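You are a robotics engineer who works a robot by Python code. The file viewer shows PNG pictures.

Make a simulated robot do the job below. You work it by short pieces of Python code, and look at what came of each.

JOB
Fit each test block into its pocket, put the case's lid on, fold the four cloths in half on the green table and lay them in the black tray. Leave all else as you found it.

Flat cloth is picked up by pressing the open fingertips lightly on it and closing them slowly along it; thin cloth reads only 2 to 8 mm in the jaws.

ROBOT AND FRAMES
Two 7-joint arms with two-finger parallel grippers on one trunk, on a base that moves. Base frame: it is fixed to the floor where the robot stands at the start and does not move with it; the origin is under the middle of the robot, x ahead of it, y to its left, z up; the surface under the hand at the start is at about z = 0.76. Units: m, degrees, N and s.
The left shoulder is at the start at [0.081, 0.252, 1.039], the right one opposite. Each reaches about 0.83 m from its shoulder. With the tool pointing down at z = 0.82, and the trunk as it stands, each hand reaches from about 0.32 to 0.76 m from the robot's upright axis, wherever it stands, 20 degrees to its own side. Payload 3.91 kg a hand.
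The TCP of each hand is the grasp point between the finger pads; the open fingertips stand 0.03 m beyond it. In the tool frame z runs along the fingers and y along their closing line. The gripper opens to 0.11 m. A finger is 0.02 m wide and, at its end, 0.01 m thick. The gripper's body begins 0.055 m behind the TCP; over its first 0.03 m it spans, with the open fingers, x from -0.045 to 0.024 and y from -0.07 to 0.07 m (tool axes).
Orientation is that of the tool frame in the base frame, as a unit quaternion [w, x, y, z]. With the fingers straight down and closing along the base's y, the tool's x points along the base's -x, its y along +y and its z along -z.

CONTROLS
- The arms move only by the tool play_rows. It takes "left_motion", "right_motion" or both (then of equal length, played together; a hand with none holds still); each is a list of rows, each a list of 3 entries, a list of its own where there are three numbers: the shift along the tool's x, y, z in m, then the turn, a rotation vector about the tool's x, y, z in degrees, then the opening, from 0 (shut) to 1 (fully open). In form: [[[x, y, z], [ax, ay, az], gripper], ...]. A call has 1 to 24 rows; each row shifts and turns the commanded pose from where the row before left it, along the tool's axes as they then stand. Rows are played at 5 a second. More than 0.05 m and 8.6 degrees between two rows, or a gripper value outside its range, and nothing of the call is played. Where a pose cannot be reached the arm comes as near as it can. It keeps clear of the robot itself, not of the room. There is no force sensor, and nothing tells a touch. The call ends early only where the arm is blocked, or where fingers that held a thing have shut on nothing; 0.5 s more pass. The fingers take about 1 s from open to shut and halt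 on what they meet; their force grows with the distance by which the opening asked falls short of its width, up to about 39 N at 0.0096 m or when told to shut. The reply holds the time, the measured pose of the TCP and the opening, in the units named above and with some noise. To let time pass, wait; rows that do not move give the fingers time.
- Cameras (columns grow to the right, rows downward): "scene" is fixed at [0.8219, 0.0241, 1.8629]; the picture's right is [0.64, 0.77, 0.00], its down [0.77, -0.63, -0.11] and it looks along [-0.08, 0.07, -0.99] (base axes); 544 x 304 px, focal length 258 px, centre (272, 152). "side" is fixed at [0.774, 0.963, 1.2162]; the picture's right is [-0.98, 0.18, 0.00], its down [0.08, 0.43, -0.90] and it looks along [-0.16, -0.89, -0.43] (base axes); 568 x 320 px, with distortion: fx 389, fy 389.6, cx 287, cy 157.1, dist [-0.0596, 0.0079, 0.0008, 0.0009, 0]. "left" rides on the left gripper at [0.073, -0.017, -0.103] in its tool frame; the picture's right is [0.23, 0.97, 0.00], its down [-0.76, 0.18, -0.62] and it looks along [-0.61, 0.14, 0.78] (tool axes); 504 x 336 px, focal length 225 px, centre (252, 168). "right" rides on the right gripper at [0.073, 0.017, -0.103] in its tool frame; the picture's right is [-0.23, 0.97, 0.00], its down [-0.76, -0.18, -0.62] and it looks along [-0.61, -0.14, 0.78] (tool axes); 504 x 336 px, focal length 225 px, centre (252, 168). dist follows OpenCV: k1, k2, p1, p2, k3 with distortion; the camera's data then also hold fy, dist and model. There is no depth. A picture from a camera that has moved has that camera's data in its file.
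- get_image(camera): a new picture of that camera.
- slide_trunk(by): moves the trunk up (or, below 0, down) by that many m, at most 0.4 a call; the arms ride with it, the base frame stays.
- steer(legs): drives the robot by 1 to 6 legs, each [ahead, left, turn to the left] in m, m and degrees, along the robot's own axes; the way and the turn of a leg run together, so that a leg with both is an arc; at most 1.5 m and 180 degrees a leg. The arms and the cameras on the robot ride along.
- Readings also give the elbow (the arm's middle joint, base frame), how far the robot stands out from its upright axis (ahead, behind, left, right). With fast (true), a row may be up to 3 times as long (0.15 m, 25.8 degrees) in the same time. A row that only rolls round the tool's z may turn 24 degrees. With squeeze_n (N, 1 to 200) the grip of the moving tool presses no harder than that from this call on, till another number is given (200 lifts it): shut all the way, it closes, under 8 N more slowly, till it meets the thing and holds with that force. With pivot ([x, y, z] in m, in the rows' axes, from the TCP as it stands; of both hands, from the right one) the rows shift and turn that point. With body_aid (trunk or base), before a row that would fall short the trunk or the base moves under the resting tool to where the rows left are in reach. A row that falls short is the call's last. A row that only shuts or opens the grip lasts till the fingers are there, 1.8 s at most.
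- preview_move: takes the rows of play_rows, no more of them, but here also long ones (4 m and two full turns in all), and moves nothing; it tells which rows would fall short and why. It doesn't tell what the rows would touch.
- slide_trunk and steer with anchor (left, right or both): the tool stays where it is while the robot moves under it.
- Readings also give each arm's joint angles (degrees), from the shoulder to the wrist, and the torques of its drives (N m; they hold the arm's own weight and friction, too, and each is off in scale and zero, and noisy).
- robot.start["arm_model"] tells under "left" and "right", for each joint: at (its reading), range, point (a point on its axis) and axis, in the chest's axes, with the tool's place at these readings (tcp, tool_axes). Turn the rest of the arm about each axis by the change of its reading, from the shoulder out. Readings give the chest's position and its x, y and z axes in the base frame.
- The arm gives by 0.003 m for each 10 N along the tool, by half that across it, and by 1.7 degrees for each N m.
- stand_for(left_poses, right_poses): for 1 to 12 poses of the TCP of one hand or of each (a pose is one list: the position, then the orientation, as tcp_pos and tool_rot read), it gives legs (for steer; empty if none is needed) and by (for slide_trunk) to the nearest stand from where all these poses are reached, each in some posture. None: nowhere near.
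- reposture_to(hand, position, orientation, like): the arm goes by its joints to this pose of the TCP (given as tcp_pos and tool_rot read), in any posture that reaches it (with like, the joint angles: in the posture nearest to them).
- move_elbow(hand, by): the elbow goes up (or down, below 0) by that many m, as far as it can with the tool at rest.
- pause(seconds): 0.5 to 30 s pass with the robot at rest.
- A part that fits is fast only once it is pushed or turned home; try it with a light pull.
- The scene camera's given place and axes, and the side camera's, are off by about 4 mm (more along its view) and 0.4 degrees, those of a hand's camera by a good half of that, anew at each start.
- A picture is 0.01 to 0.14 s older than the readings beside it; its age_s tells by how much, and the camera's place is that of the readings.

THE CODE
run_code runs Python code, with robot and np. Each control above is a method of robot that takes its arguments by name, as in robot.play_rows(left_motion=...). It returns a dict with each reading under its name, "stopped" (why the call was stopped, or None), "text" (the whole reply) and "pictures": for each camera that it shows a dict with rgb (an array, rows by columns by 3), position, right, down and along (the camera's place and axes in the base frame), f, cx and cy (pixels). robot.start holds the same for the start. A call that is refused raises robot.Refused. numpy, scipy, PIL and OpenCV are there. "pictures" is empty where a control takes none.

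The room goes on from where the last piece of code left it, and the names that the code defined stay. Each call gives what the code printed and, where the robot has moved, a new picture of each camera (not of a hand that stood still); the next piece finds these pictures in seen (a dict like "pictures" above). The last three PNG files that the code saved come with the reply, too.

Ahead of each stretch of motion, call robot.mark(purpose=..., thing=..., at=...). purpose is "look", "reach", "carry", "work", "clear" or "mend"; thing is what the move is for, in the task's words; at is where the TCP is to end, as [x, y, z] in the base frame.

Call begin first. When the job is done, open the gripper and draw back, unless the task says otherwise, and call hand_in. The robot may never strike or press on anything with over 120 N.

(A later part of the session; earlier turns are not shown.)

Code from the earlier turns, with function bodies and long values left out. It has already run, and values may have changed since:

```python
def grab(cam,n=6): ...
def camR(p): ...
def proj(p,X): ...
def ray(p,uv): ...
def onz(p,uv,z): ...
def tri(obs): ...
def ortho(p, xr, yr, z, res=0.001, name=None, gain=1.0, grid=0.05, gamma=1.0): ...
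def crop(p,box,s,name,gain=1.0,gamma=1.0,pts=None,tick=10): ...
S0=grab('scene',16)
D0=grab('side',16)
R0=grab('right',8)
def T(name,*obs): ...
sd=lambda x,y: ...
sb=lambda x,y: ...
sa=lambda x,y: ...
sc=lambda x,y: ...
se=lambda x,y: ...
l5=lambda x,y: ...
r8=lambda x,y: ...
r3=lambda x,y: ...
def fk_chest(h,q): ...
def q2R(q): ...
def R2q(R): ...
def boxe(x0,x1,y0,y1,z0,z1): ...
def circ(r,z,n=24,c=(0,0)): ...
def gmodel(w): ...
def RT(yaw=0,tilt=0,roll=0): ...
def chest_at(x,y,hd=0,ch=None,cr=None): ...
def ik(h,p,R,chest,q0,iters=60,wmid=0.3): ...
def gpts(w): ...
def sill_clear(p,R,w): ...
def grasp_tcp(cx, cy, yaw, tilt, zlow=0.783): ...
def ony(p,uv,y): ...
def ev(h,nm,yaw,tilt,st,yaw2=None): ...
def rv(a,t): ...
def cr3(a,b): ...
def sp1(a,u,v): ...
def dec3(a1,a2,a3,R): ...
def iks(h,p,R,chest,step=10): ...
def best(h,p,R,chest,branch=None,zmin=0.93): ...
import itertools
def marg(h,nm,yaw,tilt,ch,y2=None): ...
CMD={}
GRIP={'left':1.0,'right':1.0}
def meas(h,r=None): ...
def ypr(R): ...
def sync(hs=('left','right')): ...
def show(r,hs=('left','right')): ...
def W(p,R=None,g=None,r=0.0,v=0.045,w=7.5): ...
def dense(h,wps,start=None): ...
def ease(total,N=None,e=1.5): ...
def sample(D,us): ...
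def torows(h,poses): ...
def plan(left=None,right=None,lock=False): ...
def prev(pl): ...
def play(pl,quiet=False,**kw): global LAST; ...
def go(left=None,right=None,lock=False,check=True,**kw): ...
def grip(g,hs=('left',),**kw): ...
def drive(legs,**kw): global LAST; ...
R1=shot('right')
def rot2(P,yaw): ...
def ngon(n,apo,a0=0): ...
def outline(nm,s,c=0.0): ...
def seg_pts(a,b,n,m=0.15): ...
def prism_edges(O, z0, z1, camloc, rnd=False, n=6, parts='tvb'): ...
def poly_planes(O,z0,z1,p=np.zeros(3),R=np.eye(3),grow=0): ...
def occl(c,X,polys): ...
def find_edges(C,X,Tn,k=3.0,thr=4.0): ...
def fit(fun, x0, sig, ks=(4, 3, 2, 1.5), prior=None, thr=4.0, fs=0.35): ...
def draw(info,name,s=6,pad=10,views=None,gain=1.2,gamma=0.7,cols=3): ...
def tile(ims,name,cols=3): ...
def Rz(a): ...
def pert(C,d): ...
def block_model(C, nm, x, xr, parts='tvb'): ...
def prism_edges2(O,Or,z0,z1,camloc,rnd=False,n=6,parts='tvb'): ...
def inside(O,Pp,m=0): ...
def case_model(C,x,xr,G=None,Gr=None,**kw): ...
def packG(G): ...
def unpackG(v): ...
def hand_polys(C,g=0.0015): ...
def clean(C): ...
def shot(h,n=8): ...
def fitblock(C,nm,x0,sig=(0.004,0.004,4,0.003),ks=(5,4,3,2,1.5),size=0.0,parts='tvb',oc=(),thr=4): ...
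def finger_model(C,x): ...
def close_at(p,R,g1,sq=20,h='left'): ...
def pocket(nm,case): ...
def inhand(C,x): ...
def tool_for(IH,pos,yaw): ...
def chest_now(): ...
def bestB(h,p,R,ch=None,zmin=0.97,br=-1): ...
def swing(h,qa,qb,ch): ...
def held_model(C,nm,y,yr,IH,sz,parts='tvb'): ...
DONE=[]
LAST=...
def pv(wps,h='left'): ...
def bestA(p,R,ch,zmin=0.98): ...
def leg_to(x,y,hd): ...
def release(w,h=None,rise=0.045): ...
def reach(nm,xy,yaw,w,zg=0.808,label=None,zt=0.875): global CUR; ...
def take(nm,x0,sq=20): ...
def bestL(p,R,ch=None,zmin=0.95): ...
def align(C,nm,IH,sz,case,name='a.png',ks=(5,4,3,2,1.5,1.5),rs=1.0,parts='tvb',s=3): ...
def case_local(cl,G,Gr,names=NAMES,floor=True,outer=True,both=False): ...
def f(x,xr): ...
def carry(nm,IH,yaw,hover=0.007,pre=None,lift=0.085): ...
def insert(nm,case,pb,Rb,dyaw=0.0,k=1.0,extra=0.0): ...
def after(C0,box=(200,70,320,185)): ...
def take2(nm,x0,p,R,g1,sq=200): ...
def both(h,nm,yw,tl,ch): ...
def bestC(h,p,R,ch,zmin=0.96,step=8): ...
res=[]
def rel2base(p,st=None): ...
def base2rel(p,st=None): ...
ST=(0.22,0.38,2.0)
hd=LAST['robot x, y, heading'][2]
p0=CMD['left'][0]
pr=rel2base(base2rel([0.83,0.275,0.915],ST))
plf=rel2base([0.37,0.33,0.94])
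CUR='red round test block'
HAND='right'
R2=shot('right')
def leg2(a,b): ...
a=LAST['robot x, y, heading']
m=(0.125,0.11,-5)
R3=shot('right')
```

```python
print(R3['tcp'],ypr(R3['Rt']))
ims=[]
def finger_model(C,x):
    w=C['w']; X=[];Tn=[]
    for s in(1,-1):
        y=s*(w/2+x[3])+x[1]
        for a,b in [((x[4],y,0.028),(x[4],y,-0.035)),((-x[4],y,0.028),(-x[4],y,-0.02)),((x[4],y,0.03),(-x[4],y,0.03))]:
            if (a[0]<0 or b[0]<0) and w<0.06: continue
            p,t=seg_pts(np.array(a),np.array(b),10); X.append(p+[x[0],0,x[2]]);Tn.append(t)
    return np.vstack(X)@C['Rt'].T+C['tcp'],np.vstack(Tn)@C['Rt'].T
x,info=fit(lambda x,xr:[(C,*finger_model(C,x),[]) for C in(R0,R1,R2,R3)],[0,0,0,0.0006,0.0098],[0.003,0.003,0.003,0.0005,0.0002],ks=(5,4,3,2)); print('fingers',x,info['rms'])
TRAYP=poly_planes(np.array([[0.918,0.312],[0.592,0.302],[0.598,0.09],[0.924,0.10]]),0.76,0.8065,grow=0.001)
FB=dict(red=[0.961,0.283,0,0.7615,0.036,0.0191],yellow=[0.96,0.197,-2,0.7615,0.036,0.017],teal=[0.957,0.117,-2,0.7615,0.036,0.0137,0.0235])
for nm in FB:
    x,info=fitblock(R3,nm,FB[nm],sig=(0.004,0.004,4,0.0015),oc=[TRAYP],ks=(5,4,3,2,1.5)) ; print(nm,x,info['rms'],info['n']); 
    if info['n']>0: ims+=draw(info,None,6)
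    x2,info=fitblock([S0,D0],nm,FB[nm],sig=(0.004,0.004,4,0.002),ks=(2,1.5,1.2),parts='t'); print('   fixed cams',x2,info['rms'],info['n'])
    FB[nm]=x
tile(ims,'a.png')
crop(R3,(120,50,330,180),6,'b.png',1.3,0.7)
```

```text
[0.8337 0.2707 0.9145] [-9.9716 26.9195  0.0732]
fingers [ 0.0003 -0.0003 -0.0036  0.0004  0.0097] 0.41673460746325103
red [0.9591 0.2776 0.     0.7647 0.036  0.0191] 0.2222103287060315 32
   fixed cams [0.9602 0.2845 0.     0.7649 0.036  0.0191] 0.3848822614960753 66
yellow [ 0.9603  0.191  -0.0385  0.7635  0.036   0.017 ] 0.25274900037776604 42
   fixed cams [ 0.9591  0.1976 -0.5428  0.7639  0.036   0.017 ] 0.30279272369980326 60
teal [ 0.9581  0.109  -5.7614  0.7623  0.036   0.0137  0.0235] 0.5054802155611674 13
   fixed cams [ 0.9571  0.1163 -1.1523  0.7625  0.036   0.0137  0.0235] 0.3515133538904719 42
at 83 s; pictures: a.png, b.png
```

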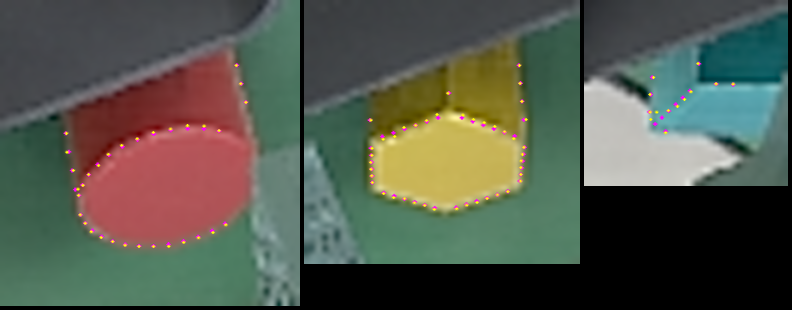

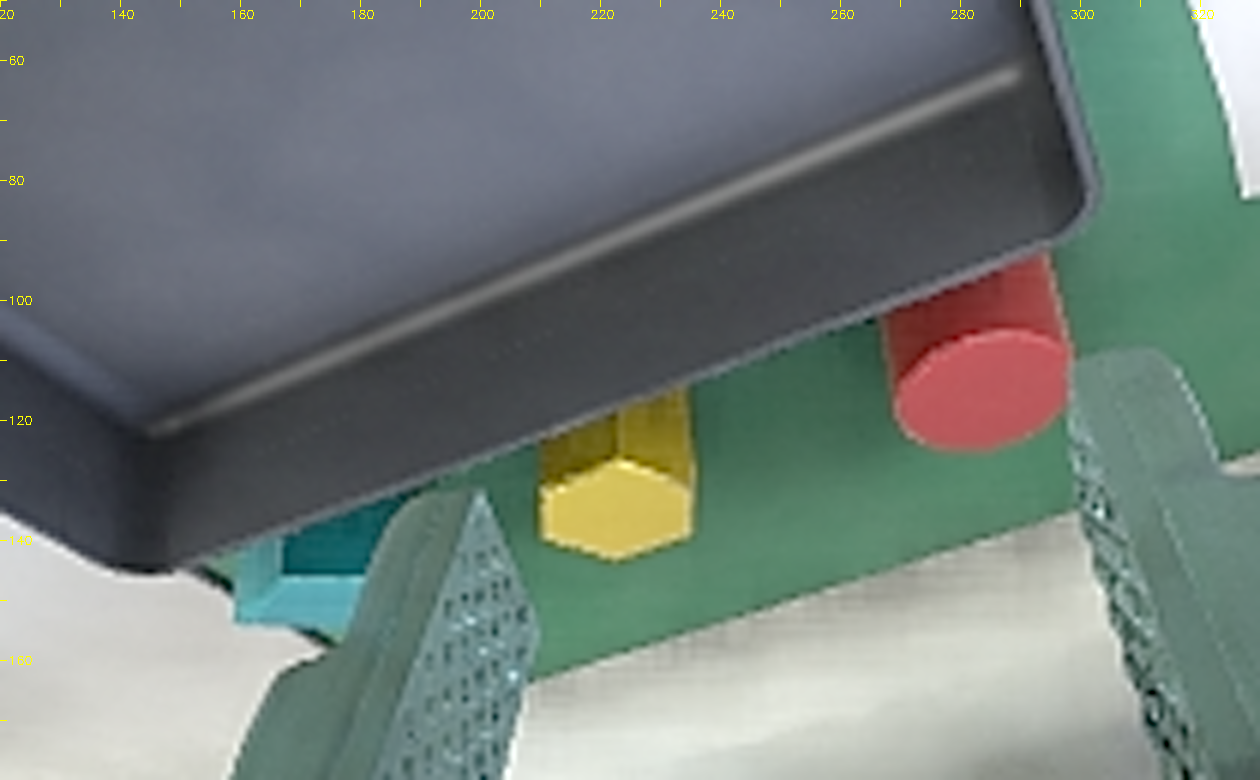

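```python
FOFF=np.array([0.0003,-0.0003,0.0])
def lean_grasp(xy,z0,yaw,tilt,back=0.004,up=0.0195):
    R=RT(yaw,tilt); hdg=np.array([np.cos(np.radians(yaw)),np.sin(np.radians(yaw)),0])
    corner=np.r_[xy,z0+up]-back*hdg
    return corner-0.01*R[:,0]-0.027*R[:,2]-R@FOFF,R
def gpts(w):
    L=[]
    def bx(x0,x1,y0,y1,z0,z1,n=9):
        g=np.meshgrid(np.linspace(x0,x1,5),np.linspace(y0,y1,7),np.linspace(z0,z1,n)); L.append(np.stack([a.ravel() for a in g],1))
    for s in(1,-1):
        bx(-0.01,0.01,s*w/2,s*(w/2+0.0105),0.002,0.027,14); bx(-0.01,0.01,s*w/2,s*(w/2+0.016),-0.055,0.002,28)
    bx(-0.024,0.024,-0.056,0.056,-0.1,-0.055); bx(-0.046,-0.024,-0.016,0.016,-0.097,-0.058)
    for z in np.arange(-0.1,-0.15,-0.01): L.append(circ(0.036,z))
    for z in np.arange(-0.15,-0.24,-0.01): L.append(circ(0.055,z))
    bx(0.06,0.09,-0.03,0.03,-0.125,-0.09)
    return np.vstack(L)
# tray as four walls
TRAYC=np.array([0.7565,0.200]); TRAYH=np.array([0.162,0.106]); TRAYY=1.7
def tray_clear(p,R,w,dy=-0.004):
    X=np.array(p)+gpts(w)@R.T; q=np.abs(rot2(X[:,:2]-TRAYC-[0,dy],-TRAYY))-(TRAYH-0.012)
    sd=np.linalg.norm(np.maximum(q,0),axis=1)+np.minimum(q.max(1),0)-0.012
    dh=np.maximum(np.abs(sd+0.0015)-0.0015,0); return np.hypot(dh,np.maximum(X[:,2]-0.808,0)).min()
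Wp=np.array([onz(R3,(120+a/6,50+b/6),0.807) for a,b in[(1040,245),(690,385),(400,497),(190,568)]]); print(Wp, rot2(Wp[:,:2]-TRAYC,-TRAYY))
def clear_report(pl,h):
    s=[sill_clear(a,b,max(g*0.11,0.03)) for a,b,g in pl[h]]; t=[tray_clear(a,b,max(g*0.11,0.03)) for a,b,g in pl[h]]
    print('sill',np.round(s,3)); print('tray',np.round(t,3))
p,R=lean_grasp(FB['red'][:2],0.7635,-10,27)
wps=[W(p+[-0.016,0,0.06],R,r=0.03),W(p,v=0.02)]
pl=plan(right=wps); clear_report(pl,'right'); print(p,prev(pl))
```

```text
[[0.9148 0.2976 0.807 ]
 [0.919  0.2285 0.807 ]
 [0.922  0.1603 0.807 ]
 [0.9213 0.106  0.807 ]] [[ 0.1612  0.0929]
 [ 0.1633  0.0236]
 [ 0.1642 -0.0446]
 [ 0.162  -0.0989]]
sill [0.117 0.08  0.049 0.037 0.03  0.026 0.024]
tray [0.073 0.057 0.037 0.026 0.022 0.017 0.016]
[0.9522 0.2792 0.8117] every row is in reach
at 83 s; pictures: scene, side
```

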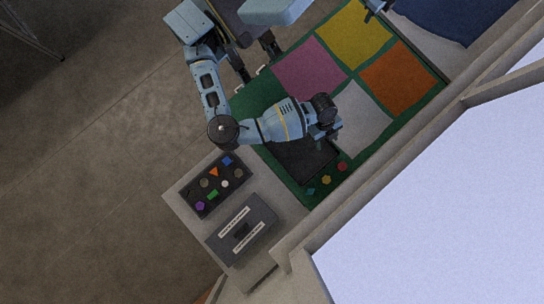

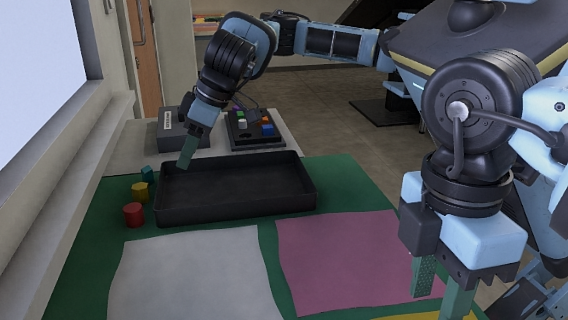

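```python
r=play(pl)
C=shot('right')
x,info=fitblock(C,'red',FB['red'],sig=(0.003,0.003,0,0.002),oc=[TRAYP],ks=(6,5,4,3,2,1.5),size=0.0002); print(x,info['rms'],info['n'],'in hand',inhand(C,x)[0]); draw(info,'a.png',6,30); XB=x
pw,_=lean_grasp(x[:2],x[3],-10,27); print('want shift',pw-C['tcp'])
for nm in('yellow','teal'):
    x,info=fitblock(C,nm,FB[nm],sig=(0.003,0.003,3,0.002),oc=[TRAYP],ks=(5,4,3,2,1.5)); print(nm,x,info['rms'],info['n'])
R4=C
```

```text
rows 7
t 85.6 stopped None base [0.2227, 0.3785, 1.9] chest [0.2859, 0.3759, 1.0503]
  right [0.9522 0.2785 0.8117] [-9.8 26.8 -0.2] open 0.0618 q [120.3, 13.8, -95.2, 60.0, -113.9, 70.1, -116.2] tau [23.45, -0.42, 3.97, -0.43, -0.27, -0.18, -0.14] el [0.6429, 0.0861, 1.018]
     meas-cmd mm [-0.  -0.7 -0. ] deg [-0.1  0.2  0.2]
[0.9573 0.2787 0.     0.7631 0.036  0.0191] 0.44852442568461637 42 in hand [0.0172 0.0009 0.0453]
want shift [-0.0017  0.0015  0.0001]
yellow [0.9565 0.1934 0.8224 0.7634 0.036  0.017 ] 0.4205135966144524 28
teal [ 0.9553  0.1096 -4.8383  0.7624  0.036   0.0137  0.0235] 0.4591167005240339 28
at 86 s; pictures: scene, right, side, a.png
```

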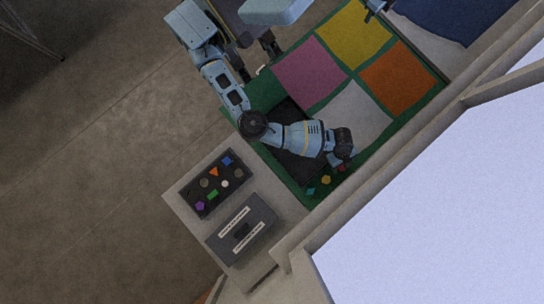

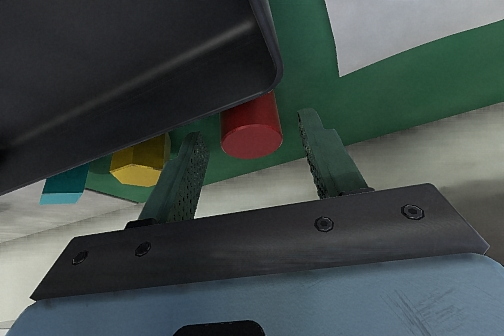

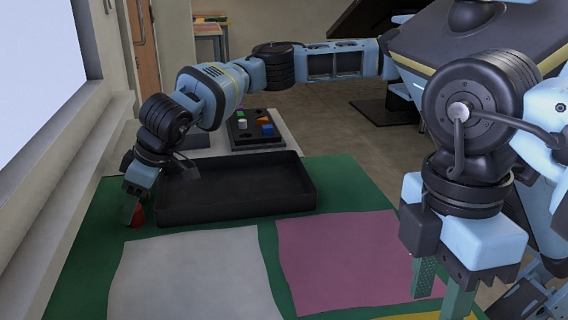

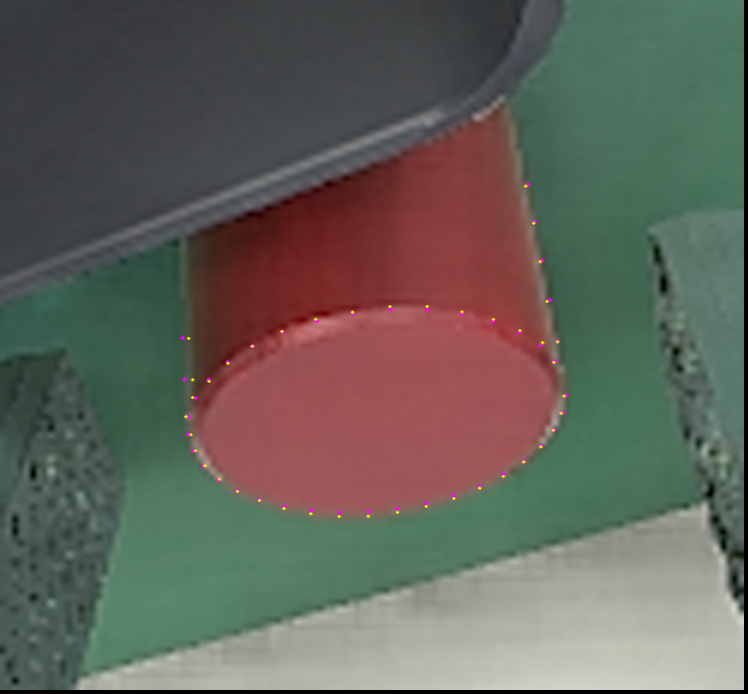

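```python
def take2(nm,x0,p,R,g1,sq=200,oc=()):
    r=close_at(p,R,g1,sq,HAND)
    C=shot(HAND)
    x,info=fit(lambda x,xr:[(C,*block_model(C,nm,x,xr),hand_polys(C,0.0003)+list(oc))],x0,[0.002,0.002,0 if nm in('red','white') else 3,0.0005,0]+[0]*(len(x0)-5),ks=(4,3,2,1.5))
    IH=inhand(C,x); print('block',x,'rms %.2f'%info['rms'],info['n'],'in hand',IH[0]); draw(info,'b.png',5,20)
    return x,IH
p,R=CMD['right']
XB,IH=take2('red',XB,p+[-0.0015,0.0013,0],R,0.05/0.11,oc=[TRAYP])
CASE=np.array([0.677,-0.169,1.9,0.792])
p0=CMD['right'][0]
p,R=tool_for(IH,pocket('red',CASE)+[0,0,0.012],-2.0); print(p,ypr(R))
wps=[W(p0+[-0.012,0,0.085],r=0.02,v=0.03),W(p+[0,0,0.04],R,r=0.02,v=0.042),W(p,v=0.022)]
pl=plan(right=wps); clear_report(pl,'right'); print(prev(pl))
pn,Rn=lean_grasp([0.9565,0.1934],0.7635,-30,27)
print('and on to yellow:',robot.preview_move(right_motion=torows('right',pl['right'][::2]+[(p+[0,0,0.05],R,0.5),(pn+[-0.02,0,0.06],Rn,0.5),(pn,Rn,0.5)]))['text'])
```

```text
rows 2
t 86.4 stopped None base [0.2227, 0.3785, 1.9] chest [0.2859, 0.3759, 1.0503]
  right [0.9507 0.2805 0.8116] [-9.8 26.9 -0.1] open 0.0368 q [120.4, 13.9, -95.3, 60.5, -114.0, 70.2, -115.7] tau [23.62, -0.35, 3.96, -0.52, -0.22, -0.1, -0.03] el [0.6429, 0.0861, 1.018]
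     meas-cmd mm [-0.   0.  -0.1] deg [-0.1  0.1  0.2]
block [0.9566 0.2793 0.     0.7633 0.036  0.0191] rms 0.43 31 in hand [ 0.0162 -0.0002  0.0456]
[ 0.6393 -0.2014  0.8519] [-11.7817  26.9137  -0.0886]
sill [0.027 0.03  0.036 0.04  0.063 0.085 0.107 0.13  0.152 0.174 0.197 0.219 0.241 0.264 0.286 0.309 0.331 0.345 0.348 0.349]
tray [0.02  0.03  0.046 0.061 0.06  0.063 0.071 0.059 0.06  0.058 0.071 0.094 0.123 0.153 0.182 0.208 0.236 0.247 0.24  0.237]
every row is in reach
and on to yellow: every row is in reach
at 86 s; pictures: scene, right, side, b.png
```

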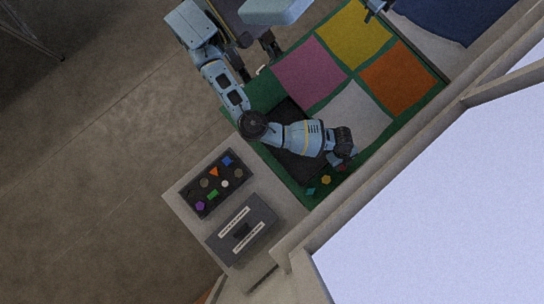

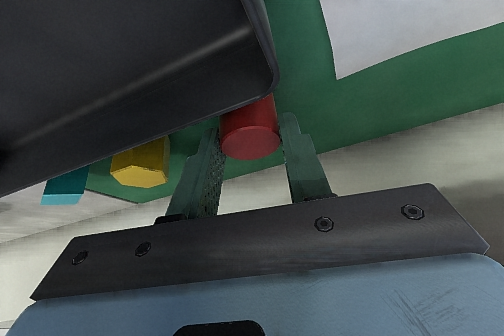

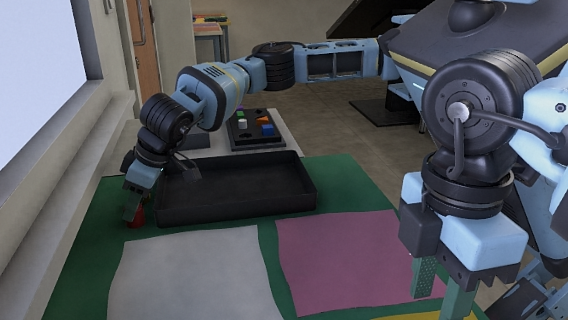

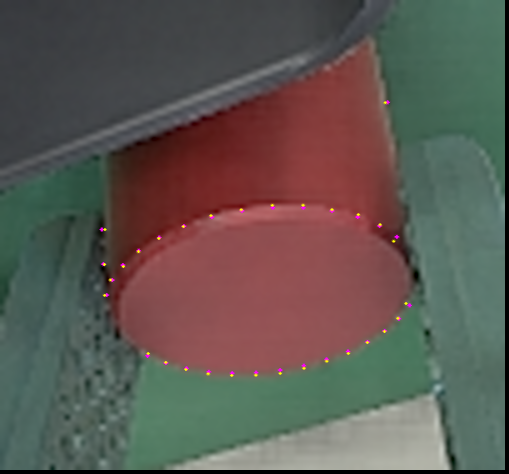

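```python
robot.mark(purpose='carry',thing=CUR,at=(p-[0,0,0.026]).tolist())
r=play(pl)
C=shot('right'); cc,pb,Rb=align(C,'red',IH,XB[5:],CASE,rs=0.7,ks=(9,7,5,4,3,2,1.5,1.5))
```

```text
STOPPED time_s: 88.3
left_tcp_pos: [0.5818, 0.7193, 0.9399]
left_tool_rot: [0.0, -0.019, 1.0, 0.0]
left_opening: 0.0398
left_joint angles: [-33.0, 103.5, 83.3, 132.0, 104.9, -98.2, 56.4]
left_joint torques: [9.72, 4.43, 6.21, -1.74, 0.04, -0.08, -0.06]
left_elbow: [0.381, 0.948, 1.0778]
right_tcp_pos: [0.894, 0.2079, 0.8958]
right_tool_rot: [0.233, 0.088, 0.968, -0.021]
right_opening: 0.0
right_joint angles: [128.3, 31.9, -92.5, 86.3, -111.0, 79.8, -111.1]
right_joint torques: [20.59, -1.39, 5.04, -1.05, -0.37, -0.1, -0.02]
right_elbow: [0.6139, -0.015, 1.0621]
right joints allow a turn about the tool's z of: [310.0, -60.0]
trunk travel left (down, up): [-0.3, 0.214]
robot x, y, heading: [0.2226, 0.3785, 1.9]
stands out: [0.69, 0.32, 0.64, 0.48]
chest position: [0.2858, 0.3757, 1.0503]
chest axes: [[0.8325, 0.0296, -0.5532], [-0.0354, 0.9994, 0.0002], [0.5529, 0.0194, 0.833]]
stopped in row 6 (right hand): the held thing left the tool; the commanded pose is now the measured one
rows 20
t 88.3 stopped stopped in row 6 (right hand): the held thing left the tool; the commanded pose is now the measured one base [0.2226, 0.3785, 1.9] chest [0.2858, 0.3757, 1.0503]
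  right [0.894  0.2079 0.8958] [-10.4  27.1   0. ] open 0.0 q [128.3, 31.9, -92.5, 86.3, -111.0, 79.8, -111.1] tau [20.59, -1.39, 5.04, -1.05, -0.37, -0.1, -0.02] el [0.6139, -0.015, 1.0621]
     meas-cmd mm [254.7 409.3  43.9] deg [ 0.1 -0.2  1.4]
numpy/_core/fromnumeric.py:3860: RuntimeWarning: Mean of empty slice.
  return _methods._mean(a, axis=axis, dtype=dtype,
numpy/_core/_methods.py:144: RuntimeWarning: invalid value encountered in scalar divide
  ret = ret.dtype.type(ret / rcount)
held shift [-0.0006  0.0001 -0.     -0.6844  0.0239  0.    ] rms 0.84 n 17 | case [ 0.677 -0.169  1.9    0.792  0.     0.   ] rms nan med nan n 0 sd [0.003 0.003 1.    0.003 0.3   0.3  ]
block-pocket mm [255.29 409.61  56.03] block yaw,pitch,roll [-0.57 -0.09 -0.57]
at 88 s; pictures: scene, right, side, a.png
```

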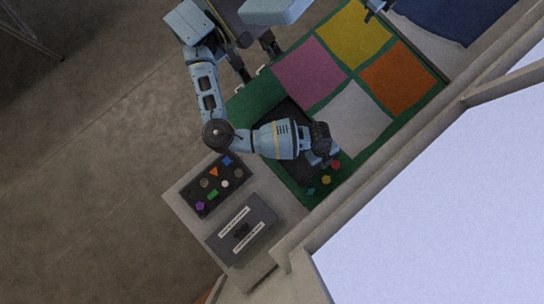

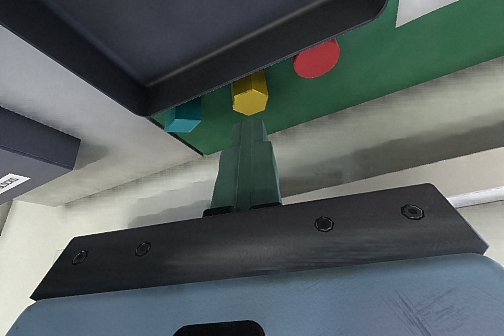

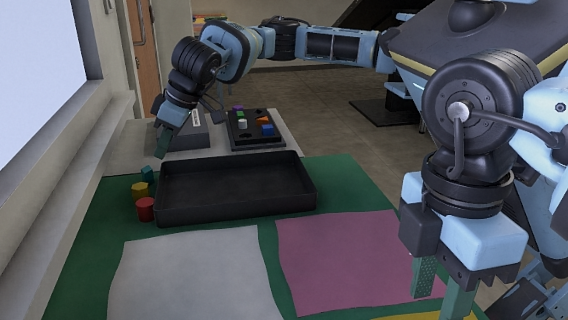

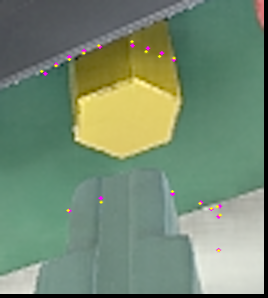

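```python
sync(('right',)); R5=shot('right'); CMD['right']=(R5['tcp'].copy(),R5['Rt'].copy())
S9=shot('scene'); D9=shot('side')
c=onz(R5,(316,59),0.799); print(c)
x0=FB['red'].copy(); x0[:2]=c[:2]; x0[3]=0.7635
ims=[]
x,info=fitblock(R5,'red',x0,sig=(0.004,0.004,0,0.002),oc=[TRAYP]); print(x,info['rms'],info['n']); RX=x; ims+=draw(info,None,6)
x2,info=fitblock([D9],'red',np.r_[x[0],x[1]+0.006,x[2:]],sig=(0.004,0.004,4,0.001),ks=(3,2,1.5,1.2)); print('   side',x2,info['rms'],info['n']); ims+=draw(info,None,6)
for nm in('yellow','teal'):
    x,info=fitblock(R5,nm,FB[nm],sig=(0.003,0.003,3,0.002),oc=[TRAYP],ks=(5,4,3,2,1.5),size=0.0003); print(nm,x,info['rms'],info['n']); ims+=draw(info,None,6); FB[nm]=x
tile(ims,'a.png',4)
Wp=np.array([onz(R5,uv,0.807) for uv in[(370,21),(300,51),(230,82),(160,113)]]); print(Wp, rot2(Wp[:,:2]-TRAYC,-TRAYY))
tile([crop(c_,(100,150,200,240),6,None,1.3,0.7) for c_ in(D0,D9)],'b.png')
for yw,tl in[(0,18),(0,22),(-10,20),(5,20)]:
    p,R=lean_grasp(RX[:2],0.7635,yw,tl,back=0.005,up=0.0185); print(yw,tl,sill_clear(p,R,0.056),tray_clear(p,R,0.056))
```

```text
[0.9361 0.2604 0.799 ]
[0.9374 0.2606 0.     0.7632 0.036  0.0191] 0.23093539802554738 24
   side [0.938  0.2647 0.     0.7631 0.036  0.0191] 0.339250192462666 62
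yellow [0.9587 0.1912 1.1026 0.7631 0.036  0.0171] 0.17021592315278403 37
teal [ 0.957   0.1097 -5.2565  0.7623  0.036   0.0141  0.0235] 0.28036668965348993 35
[[0.9144 0.2982 0.807 ]
 [0.9154 0.2493 0.807 ]
 [0.9175 0.189  0.807 ]
 [0.9202 0.1125 0.807 ]] [[ 0.1608  0.0935]
 [ 0.1603  0.0446]
 [ 0.1606 -0.0158]
 [ 0.1611 -0.0923]]
0 18 0.034580573225095376 0.006016344348635
0 22 0.041286666604070224 0.003977989980562113
-10 20 0.035486227431582036 0.0
5 20 0.03765628437614003 0.004276239771642945
at 88 s; pictures: a.png, b.png
```

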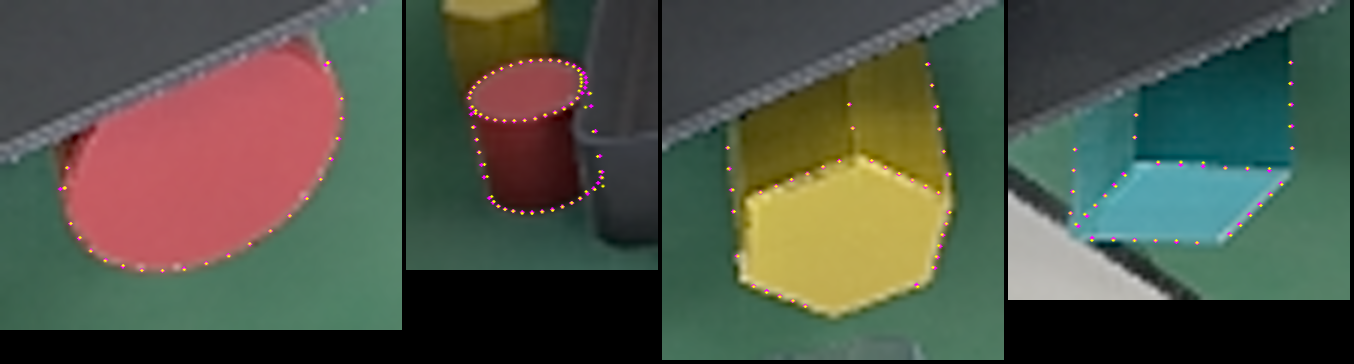

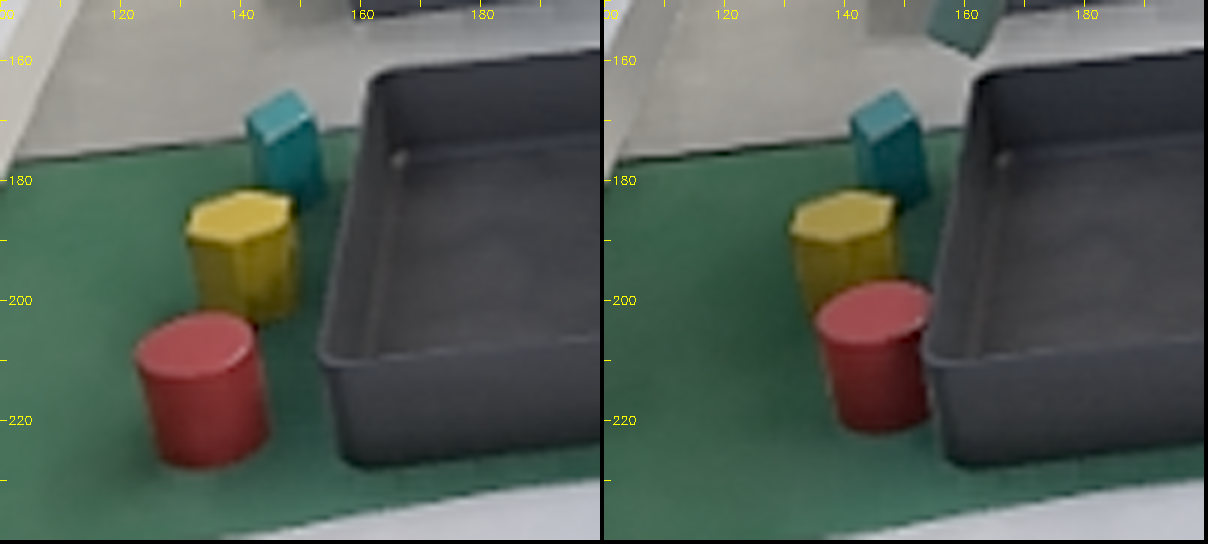

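```python
p,R=lean_grasp(RX[:2]+[-0.0005,0.0008],0.7633,2,13,back=0.006,up=0.018)
wps=[W(p+[-0.004,0,0.06],R,0.056/0.11,r=0.025),W(p,v=0.018)]
pl=plan(right=wps); clear_report(pl,'right'); t=prev(pl); print(p,t)
assert 'every row' in t
robot.mark(purpose='mend',thing=CUR,at=p.tolist())
r=play(pl)
C=shot('right')
TRAYP=poly_planes(np.array([[0.9145,0.308],[0.592,0.298],[0.598,0.086],[0.921,0.096]]),0.76,0.807,grow=0.001)
x,info=fitblock(C,'red',RX,sig=(0.003,0.003,0,0.001),oc=[TRAYP],ks=(6,5,4,3,2,1.5)); print(x,info['rms'],info['n'],'in hand',inhand(C,x)[0]); draw(info,'a.png',6,30); XB=x
pw,_=lean_grasp(x[:2],x[3],2,13,back=0.006,up=0.018); print('want shift',pw-C['tcp'])
```

```text
sill [0.074 0.067 0.05  0.034 0.03  0.029 0.028 0.029]
tray [0.057 0.048 0.038 0.026 0.015 0.011 0.009 0.008]
[0.9349 0.2616 0.8099] every row is in reach
rows 8
t 90.9 stopped None base [0.2227, 0.3785, 1.9] chest [0.2859, 0.376, 1.0503]
  right [0.9352 0.2628 0.8101] [ 2.  12.9  0.2] open 0.056 q [119.8, 14.5, -91.2, 53.4, -99.8, 76.0, -139.7] tau [23.47, -0.39, 3.98, -0.49, -0.1, -0.1, -0.02] el [0.642, 0.0819, 1.017]
     meas-cmd mm [0.3 1.2 0.2] deg [0.2 0.1 0.1]
[0.9413 0.2607 0.     0.759  0.036  0.0191] 0.3389460551906675 27 in hand [ 0.0057 -0.0025  0.051 ]
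want shift [ 0.0039 -0.0019 -0.0043]
at 91 s; pictures: scene, right, side, a.png
```

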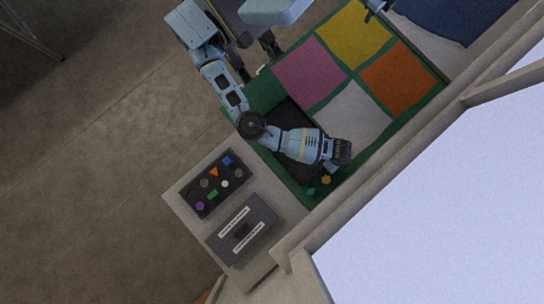

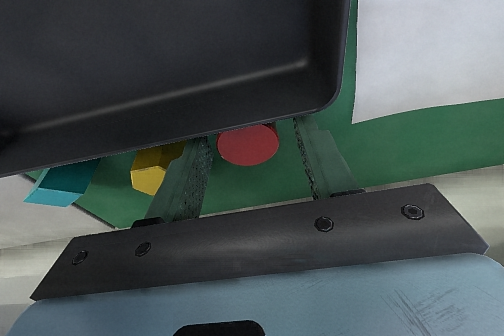

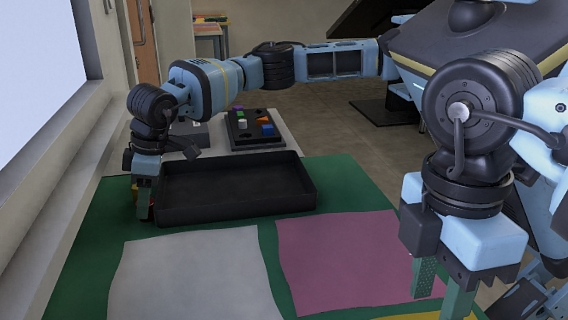

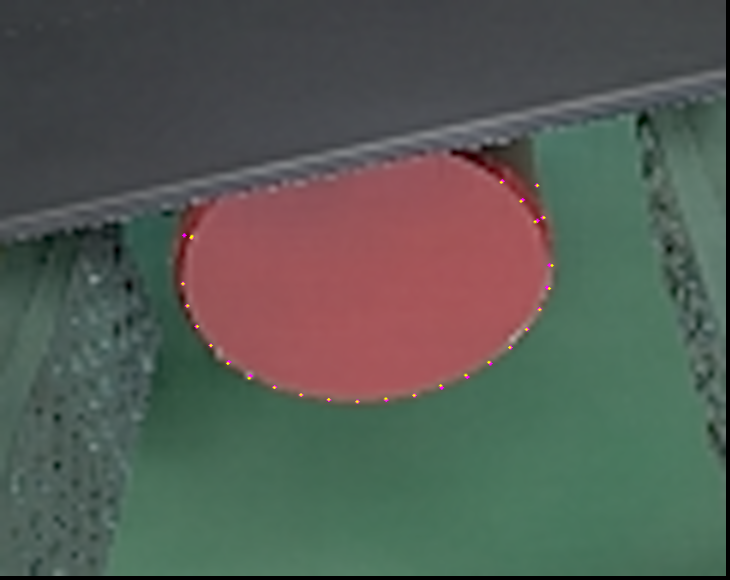

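```python
p,R=CMD['right']
r=close_at(p+[0,-0.0018,0],R,0.046/0.11,200,'right')
C=shot('right')
XB=RX.copy(); XB[:4]=[0.9375,0.2607,0,0.7632]
XB,info=fit(lambda x,xr:[(C,*block_model(C,'red',x,xr),hand_polys(C,0.0003)+[TRAYP])],XB,[0.002,0.002,0,0,0,0],ks=(4,3,2,1.5)); IH=inhand(C,XB); print(XB,IH[0])
p0=CMD['right'][0]
p,R=tool_for(IH,pocket('red',CASE)+[0,0,0.012],-4.0); print(p,ypr(R))
wps=[W(p0+[0.001,0,0.088],r=0.028,v=0.025),W(p+[0,0,0.04],R,r=0.02,v=0.04),W(p,v=0.022)]
pl=plan(right=wps); clear_report(pl,'right'); t=prev(pl); print(t); assert 'every row' in t
robot.mark(purpose='carry',thing=CUR,at=(p-[0,0,0.026]).tolist())
r=play(pl)
C=shot('right')
if not r['stopped']: cc,pb,Rb=align(C,'red',IH,XB[5:],CASE,rs=0.7,ks=(9,7,5,4,3,2,1.5,1.5))
```

```text
rows 2
t 91.5 stopped None base [0.2227, 0.3786, 1.9] chest [0.2859, 0.3759, 1.0503]
  right [0.9352 0.2603 0.8102] [ 2.1 13.   0.2] open 0.0368 q [119.8, 14.9, -91.2, 53.9, -99.9, 76.0, -139.7] tau [23.8, 0.59, 3.74, -0.42, -0.15, -0.09, -0.04] el [0.642, 0.079, 1.017]
     meas-cmd mm [0.3 0.5 0.3] deg [0.2 0.  0.1]
[0.9353 0.2604 0.     0.7632 0.036  0.0191] [ 0.0101 -0.0004  0.0457]
[ 0.6449 -0.2027  0.8508] [-2.0123 13.0004  0.2535]
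sill [0.028 0.028 0.03  0.047 0.067 0.085 0.104 0.125 0.146 0.167 0.189 0.21  0.232 0.254 0.276 0.298 0.32  0.333 0.333 0.333]
tray [0.01  0.015 0.033 0.054 0.061 0.065 0.069 0.059 0.06  0.059 0.072 0.095 0.123 0.153 0.184 0.215 0.247 0.259 0.251 0.249]
every row is in reach
rows 20
t 96.0 stopped None base [0.2226, 0.3785, 1.9] chest [0.2859, 0.3759, 1.0502]
  right [ 0.6459 -0.2021  0.8511] [-2.2 12.9  0.3] open 0.0368 q [125.1, 100.0, -91.8, 105.0, -92.2, 77.0, -170.6] tau [6.43, -1.4, 5.35, -0.13, -0.04, -0.09, -0.08] el [0.295, -0.2091, 1.0371]
     meas-cmd mm [1.  0.6 0.3] deg [ 0.   0.1 -0.2]
held shift [-0.0007 -0.0001  0.0007 -0.033  -0.2882  0.    ] rms 0.34 n 51 | case [ 0.6782 -0.1728  1.9637  0.7913 -0.1967  0.3311] rms 0.24 med 0.18 n 143 sd [0.0001 0.0001 0.062  0.0002 0.0748 0.1561]
block-pocket mm [ 0.51  4.49 12.24] block yaw,pitch,roll [-4.17 -0.55  0.19]
at 96 s; pictures: scene, right, side, a.png
```

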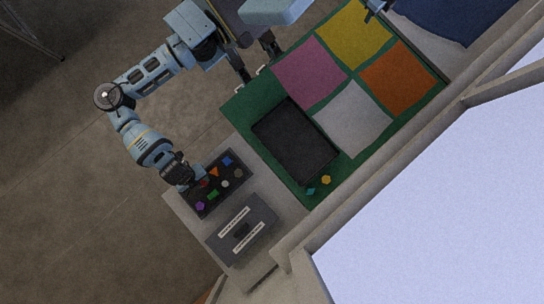

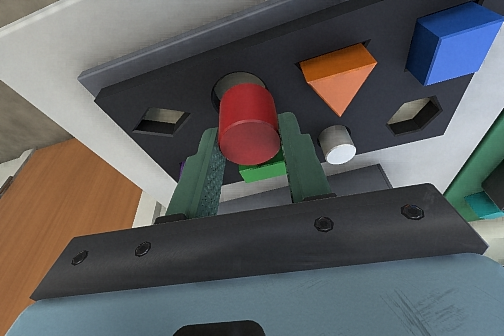

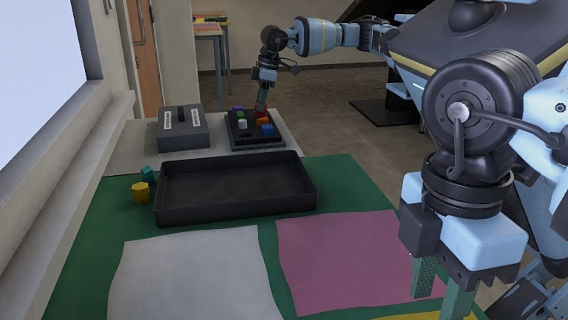

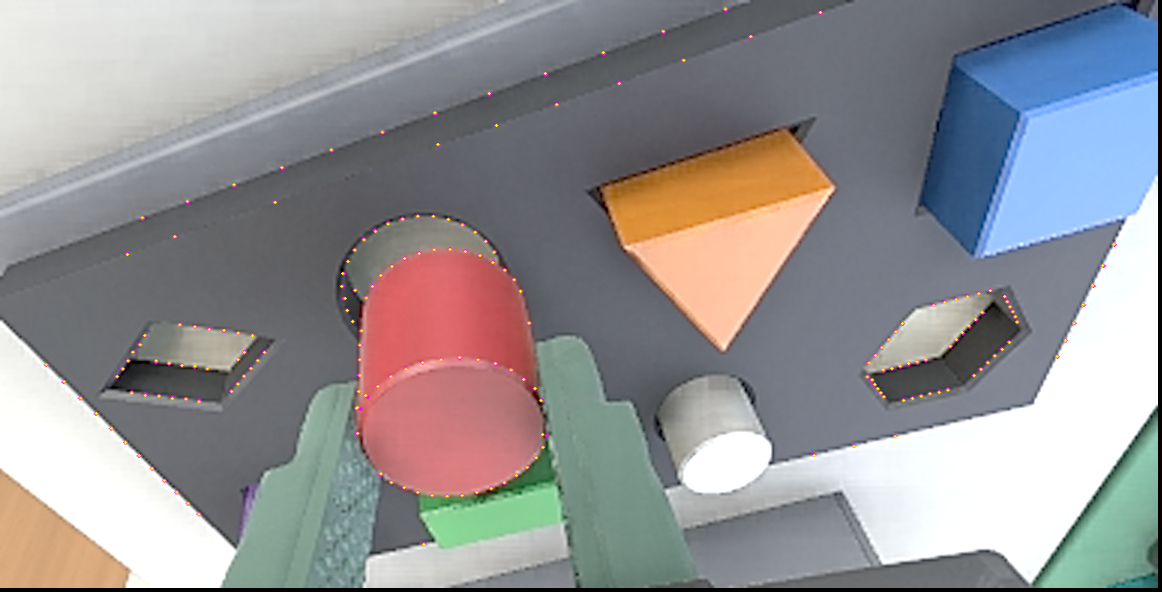

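```python
def insert(nm,case,pb,Rb,dyaw=0.0,k=1.0,extra=0.0):
    p,R=CMD[HAND]
    d=pocket(nm,case)-pb; Rn=Rz(dyaw)@R; pn=pb+Rz(dyaw)@(p-pb)+np.r_[k*d[:2],0]
    h=-d[2]-0.001; dz=h+0.015+extra
    robot.mark(purpose='work',thing=CUR+' into its pocket',at=(pn-[0,0,dz]).tolist())
    zs=[0.3*h,h-0.0025]+list(np.linspace(h-0.0025,dz,5)[1:])
    pl={HAND:[(pn-[0,0,z],Rn,GRIP[HAND]) for z in zs]}
    t=prev(pl); assert 'every row' in t,t
    return play(pl)
r=insert('red',cc,pb,Rb,dyaw=-5,k=1.0)
C1=after(C,(195,60,315,185))
```

```text
rows 6
t 97.5 stopped None base [0.2227, 0.3785, 1.9] chest [0.286, 0.3758, 1.0502]
  right [ 0.6453 -0.2069  0.8254] [-6.9 12.9  0.2] open 0.0368 q [122.3, 99.9, -93.8, 104.7, -94.1, 72.4, -165.7] tau [6.24, -0.03, 5.48, -0.8, -0.08, -0.17, -0.06] el [0.296, -0.2089, 1.0379]
     meas-cmd mm [0.9 0.1 0.9] deg [-0.   0.1  0.1]
at 98 s; pictures: scene, right, side, a.png
```

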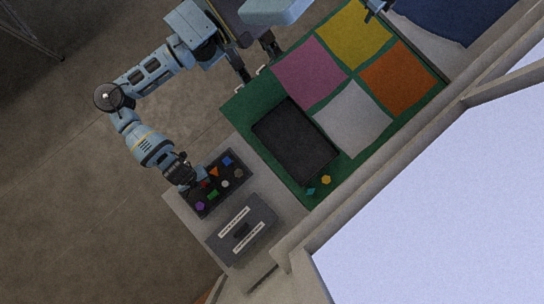

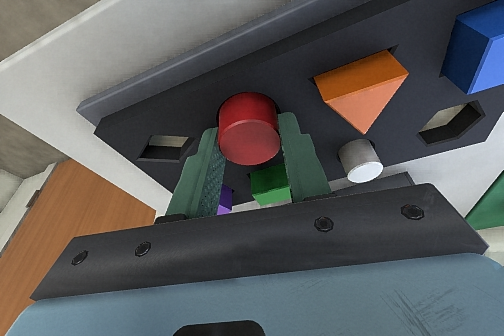

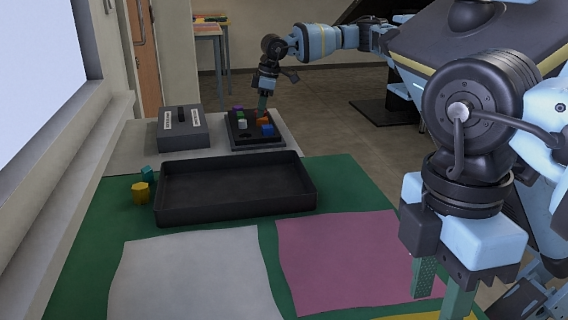

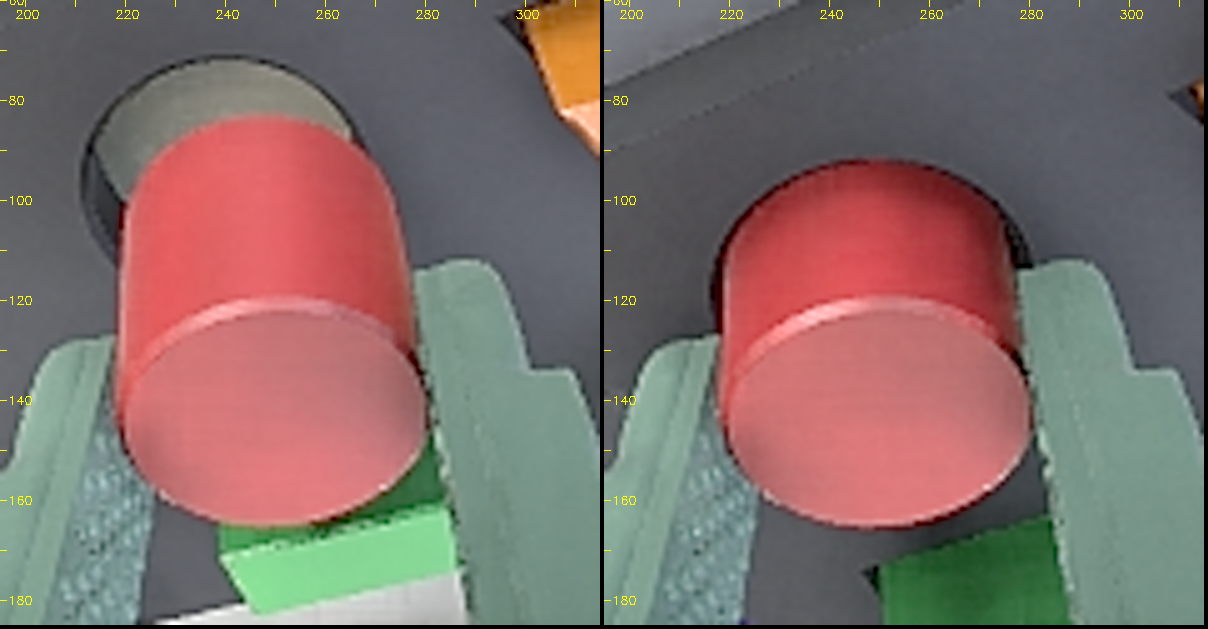

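```python
DONE.append('red'); CASE=cc.copy()
TRAYC=np.array([0.7555,0.200])
for tl in(22,25,28):
    p,R=lean_grasp([0.9575,0.192],0.7633,-29,tl,back=0.003,up=0.0185); print(tl,sill_clear(p,R,0.05),tray_clear(p,R,0.05))
p,R=lean_grasp([0.9575,0.192],0.7633,-29,25,back=0.003,up=0.0185)
p0=CMD['right'][0]
GRIP['right']=0.046/0.11
wps=[W(p0+[0,0,0.06],r=0.025,v=0.03),W(p+[-0.016,0.006,0.068],R,0.05/0.11,r=0.025),W(p,v=0.018)]
pl=plan(right=wps); clear_report(pl,'right'); t=prev(pl); print(p,t); assert 'every row' in t
release(0.046)
CUR='yellow six-sided test block'
robot.mark(purpose='reach',thing=CUR,at=p.tolist())
r=play(pl)
C=shot('right')
x,info=fitblock(C,'yellow',FB['yellow'],sig=(0.003,0.003,3,0.0005),oc=[TRAYP],ks=(6,5,4,3,2,1.5)); print(x,info['rms'],info['n'],'in hand',inhand(C,x)[0]); draw(info,'a.png',6,30); XB=x
pw,_=lean_grasp(x[:2],x[3],-29,25,back=0.003,up=0.0185); print('want shift',pw-C['tcp'])
R6=C
```

```text
22 0.016124447076522264 0.007217079326287566
25 0.02031160312864266 0.005770248694751141
28 0.02430384924386559 0.004322641341203872
sill [0.333 0.333 0.321 0.294 0.268 0.241 0.215 0.188 0.16  0.132 0.104 0.076 0.049 0.031 0.025 0.021 0.019 0.02 ]
tray [0.245 0.254 0.246 0.211 0.177 0.143 0.11  0.078 0.053 0.044 0.045 0.043 0.043 0.031 0.017 0.012 0.007 0.006]
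[0.9532 0.1947 0.8106] every row is in reach
rows 18
t 102.2 stopped None base [0.2227, 0.3785, 1.9] chest [0.286, 0.3759, 1.0484]
  right [0.9541 0.1959 0.8109] [-29.1  24.9   0. ] open 0.0488 q [119.4, 19.7, -92.3, 59.5, -115.7, 77.4, -105.2] tau [22.9, -0.07, 4.22, -0.71, -0.25, 0.03, -0.02] el [0.6372, 0.052, 1.012]
     meas-cmd mm [0.9 1.2 0.3] deg [ 0.   0.  -0.1]
[0.9571 0.1934 0.6295 0.7626 0.036  0.0171] 0.4621350586299252 43 in hand [ 0.0161 -0.001   0.0452]
want shift [-0.0009 -0.0003 -0.0005]
at 102 s; pictures: scene, right, side, a.png
```

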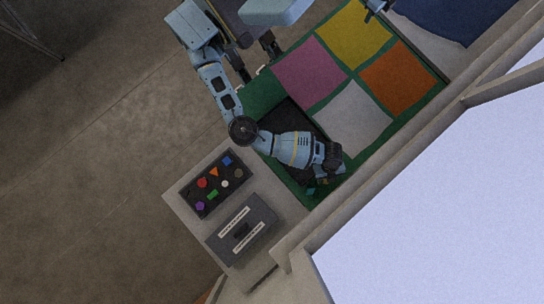

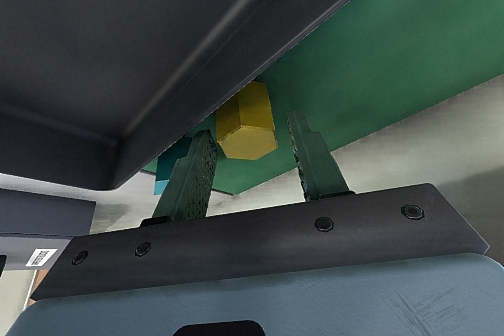

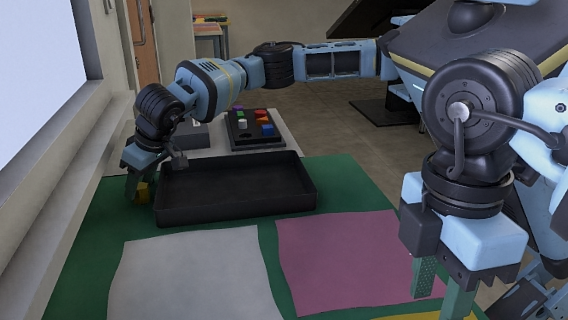

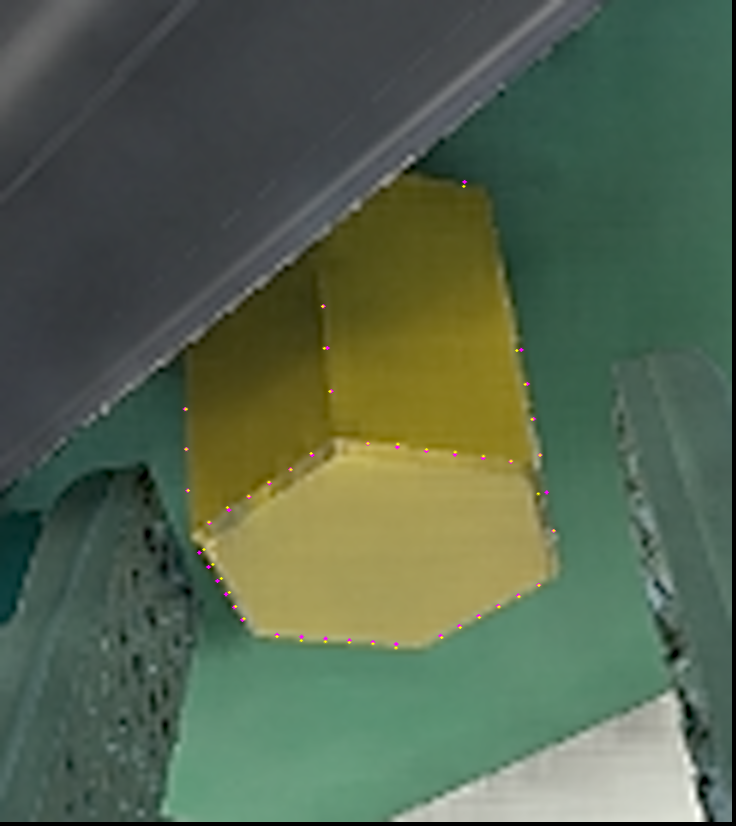

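```python
r=grip(0.0,('right',),squeeze_n=200)
C=shot('right')
XB,info=fit(lambda x,xr:[(C,*block_model(C,'yellow',x,xr),hand_polys(C,0.0003)+[TRAYP])],XB,[0.002,0.002,2,0.0003,0,0],ks=(4,3,2,1.5)); IH=inhand(C,XB); print(XB,IH[0])
p0=CMD['right'][0]
p,R=tool_for(IH,pocket('yellow',CASE)+[0,0,0.008],1.95); print(p,ypr(R))
wps=[W(p0+[-0.008,0,0.088],r=0.025,v=0.025),W(p+[0,0,0.042],R,r=0.02,v=0.04),W(p,v=0.02)]
pl=plan(right=wps); clear_report(pl,'right'); t=prev(pl); print(t); assert 'every row' in t
robot.mark(purpose='carry',thing=CUR,at=(p-[0,0,0.022]).tolist())
r=play(pl)
C=shot('right')
if not r['stopped']: cc,pb,Rb=align(C,'yellow',IH,XB[5:],CASE,rs=0.5,ks=(6,5,4,3,2,1.5,1.5),s=4)
```

```text
rows 1
t 102.7 stopped None base [0.2227, 0.3785, 1.9] chest [0.286, 0.3759, 1.0484]
  right [0.9542 0.1957 0.8108] [-29.1  24.9   0. ] open 0.0328 q [119.4, 19.7, -92.3, 59.5, -115.7, 77.4, -105.1] tau [23.36, -0.18, 3.71, 0.19, -0.29, -0.1, -0.03] el [0.6372, 0.052, 1.012]
     meas-cmd mm [1.  1.  0.2] deg [ 0.   0.  -0.1]
[0.9573 0.194  1.0081 0.7628 0.036  0.0171] [ 0.0162 -0.0002  0.0449]
[ 0.7041 -0.0712  0.8468] [-28.1626  24.9002   0.003 ]
sill [0.018 0.019 0.022 0.027 0.046 0.073 0.1   0.127 0.154 0.181 0.208 0.235 0.262 0.274 0.275 0.275]
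tray [0.013 0.022 0.034 0.054 0.061 0.06  0.059 0.058 0.059 0.071 0.091 0.114 0.139 0.13  0.116 0.111]
every row is in reach
rows 16
t 106.4 stopped None base [0.2227, 0.3785, 1.9] chest [0.2855, 0.3758, 1.0515]
  right [ 0.7049 -0.0705  0.8477] [-27.9  24.9  -0.2] open 0.0328 q [120.1, 85.6, -90.3, 122.7, -115.7, 78.0, -109.8] tau [9.49, 1.26, 4.51, -0.42, -0.4, -0.23, -0.15] el [0.378, -0.2031, 1.0371]
     meas-cmd mm [0.8 0.7 0.9] deg [-0.2  0.1  0.2]
held shift [ 0.0019  0.0008  0.0009 -0.0307  0.0445  0.9628] rms 0.66 n 49 | case [ 0.6784 -0.1702  1.9696  0.7908 -0.2474  0.0436] rms 0.27 med 0.12 n 62 sd [0.0001 0.0001 0.0661 0.0003 0.0778 0.2567]
block-pocket mm [-0.61 -0.15  7.02] block yaw,pitch,roll [3.09 0.1  0.02]
at 106 s; pictures: scene, right, side, a.png
```

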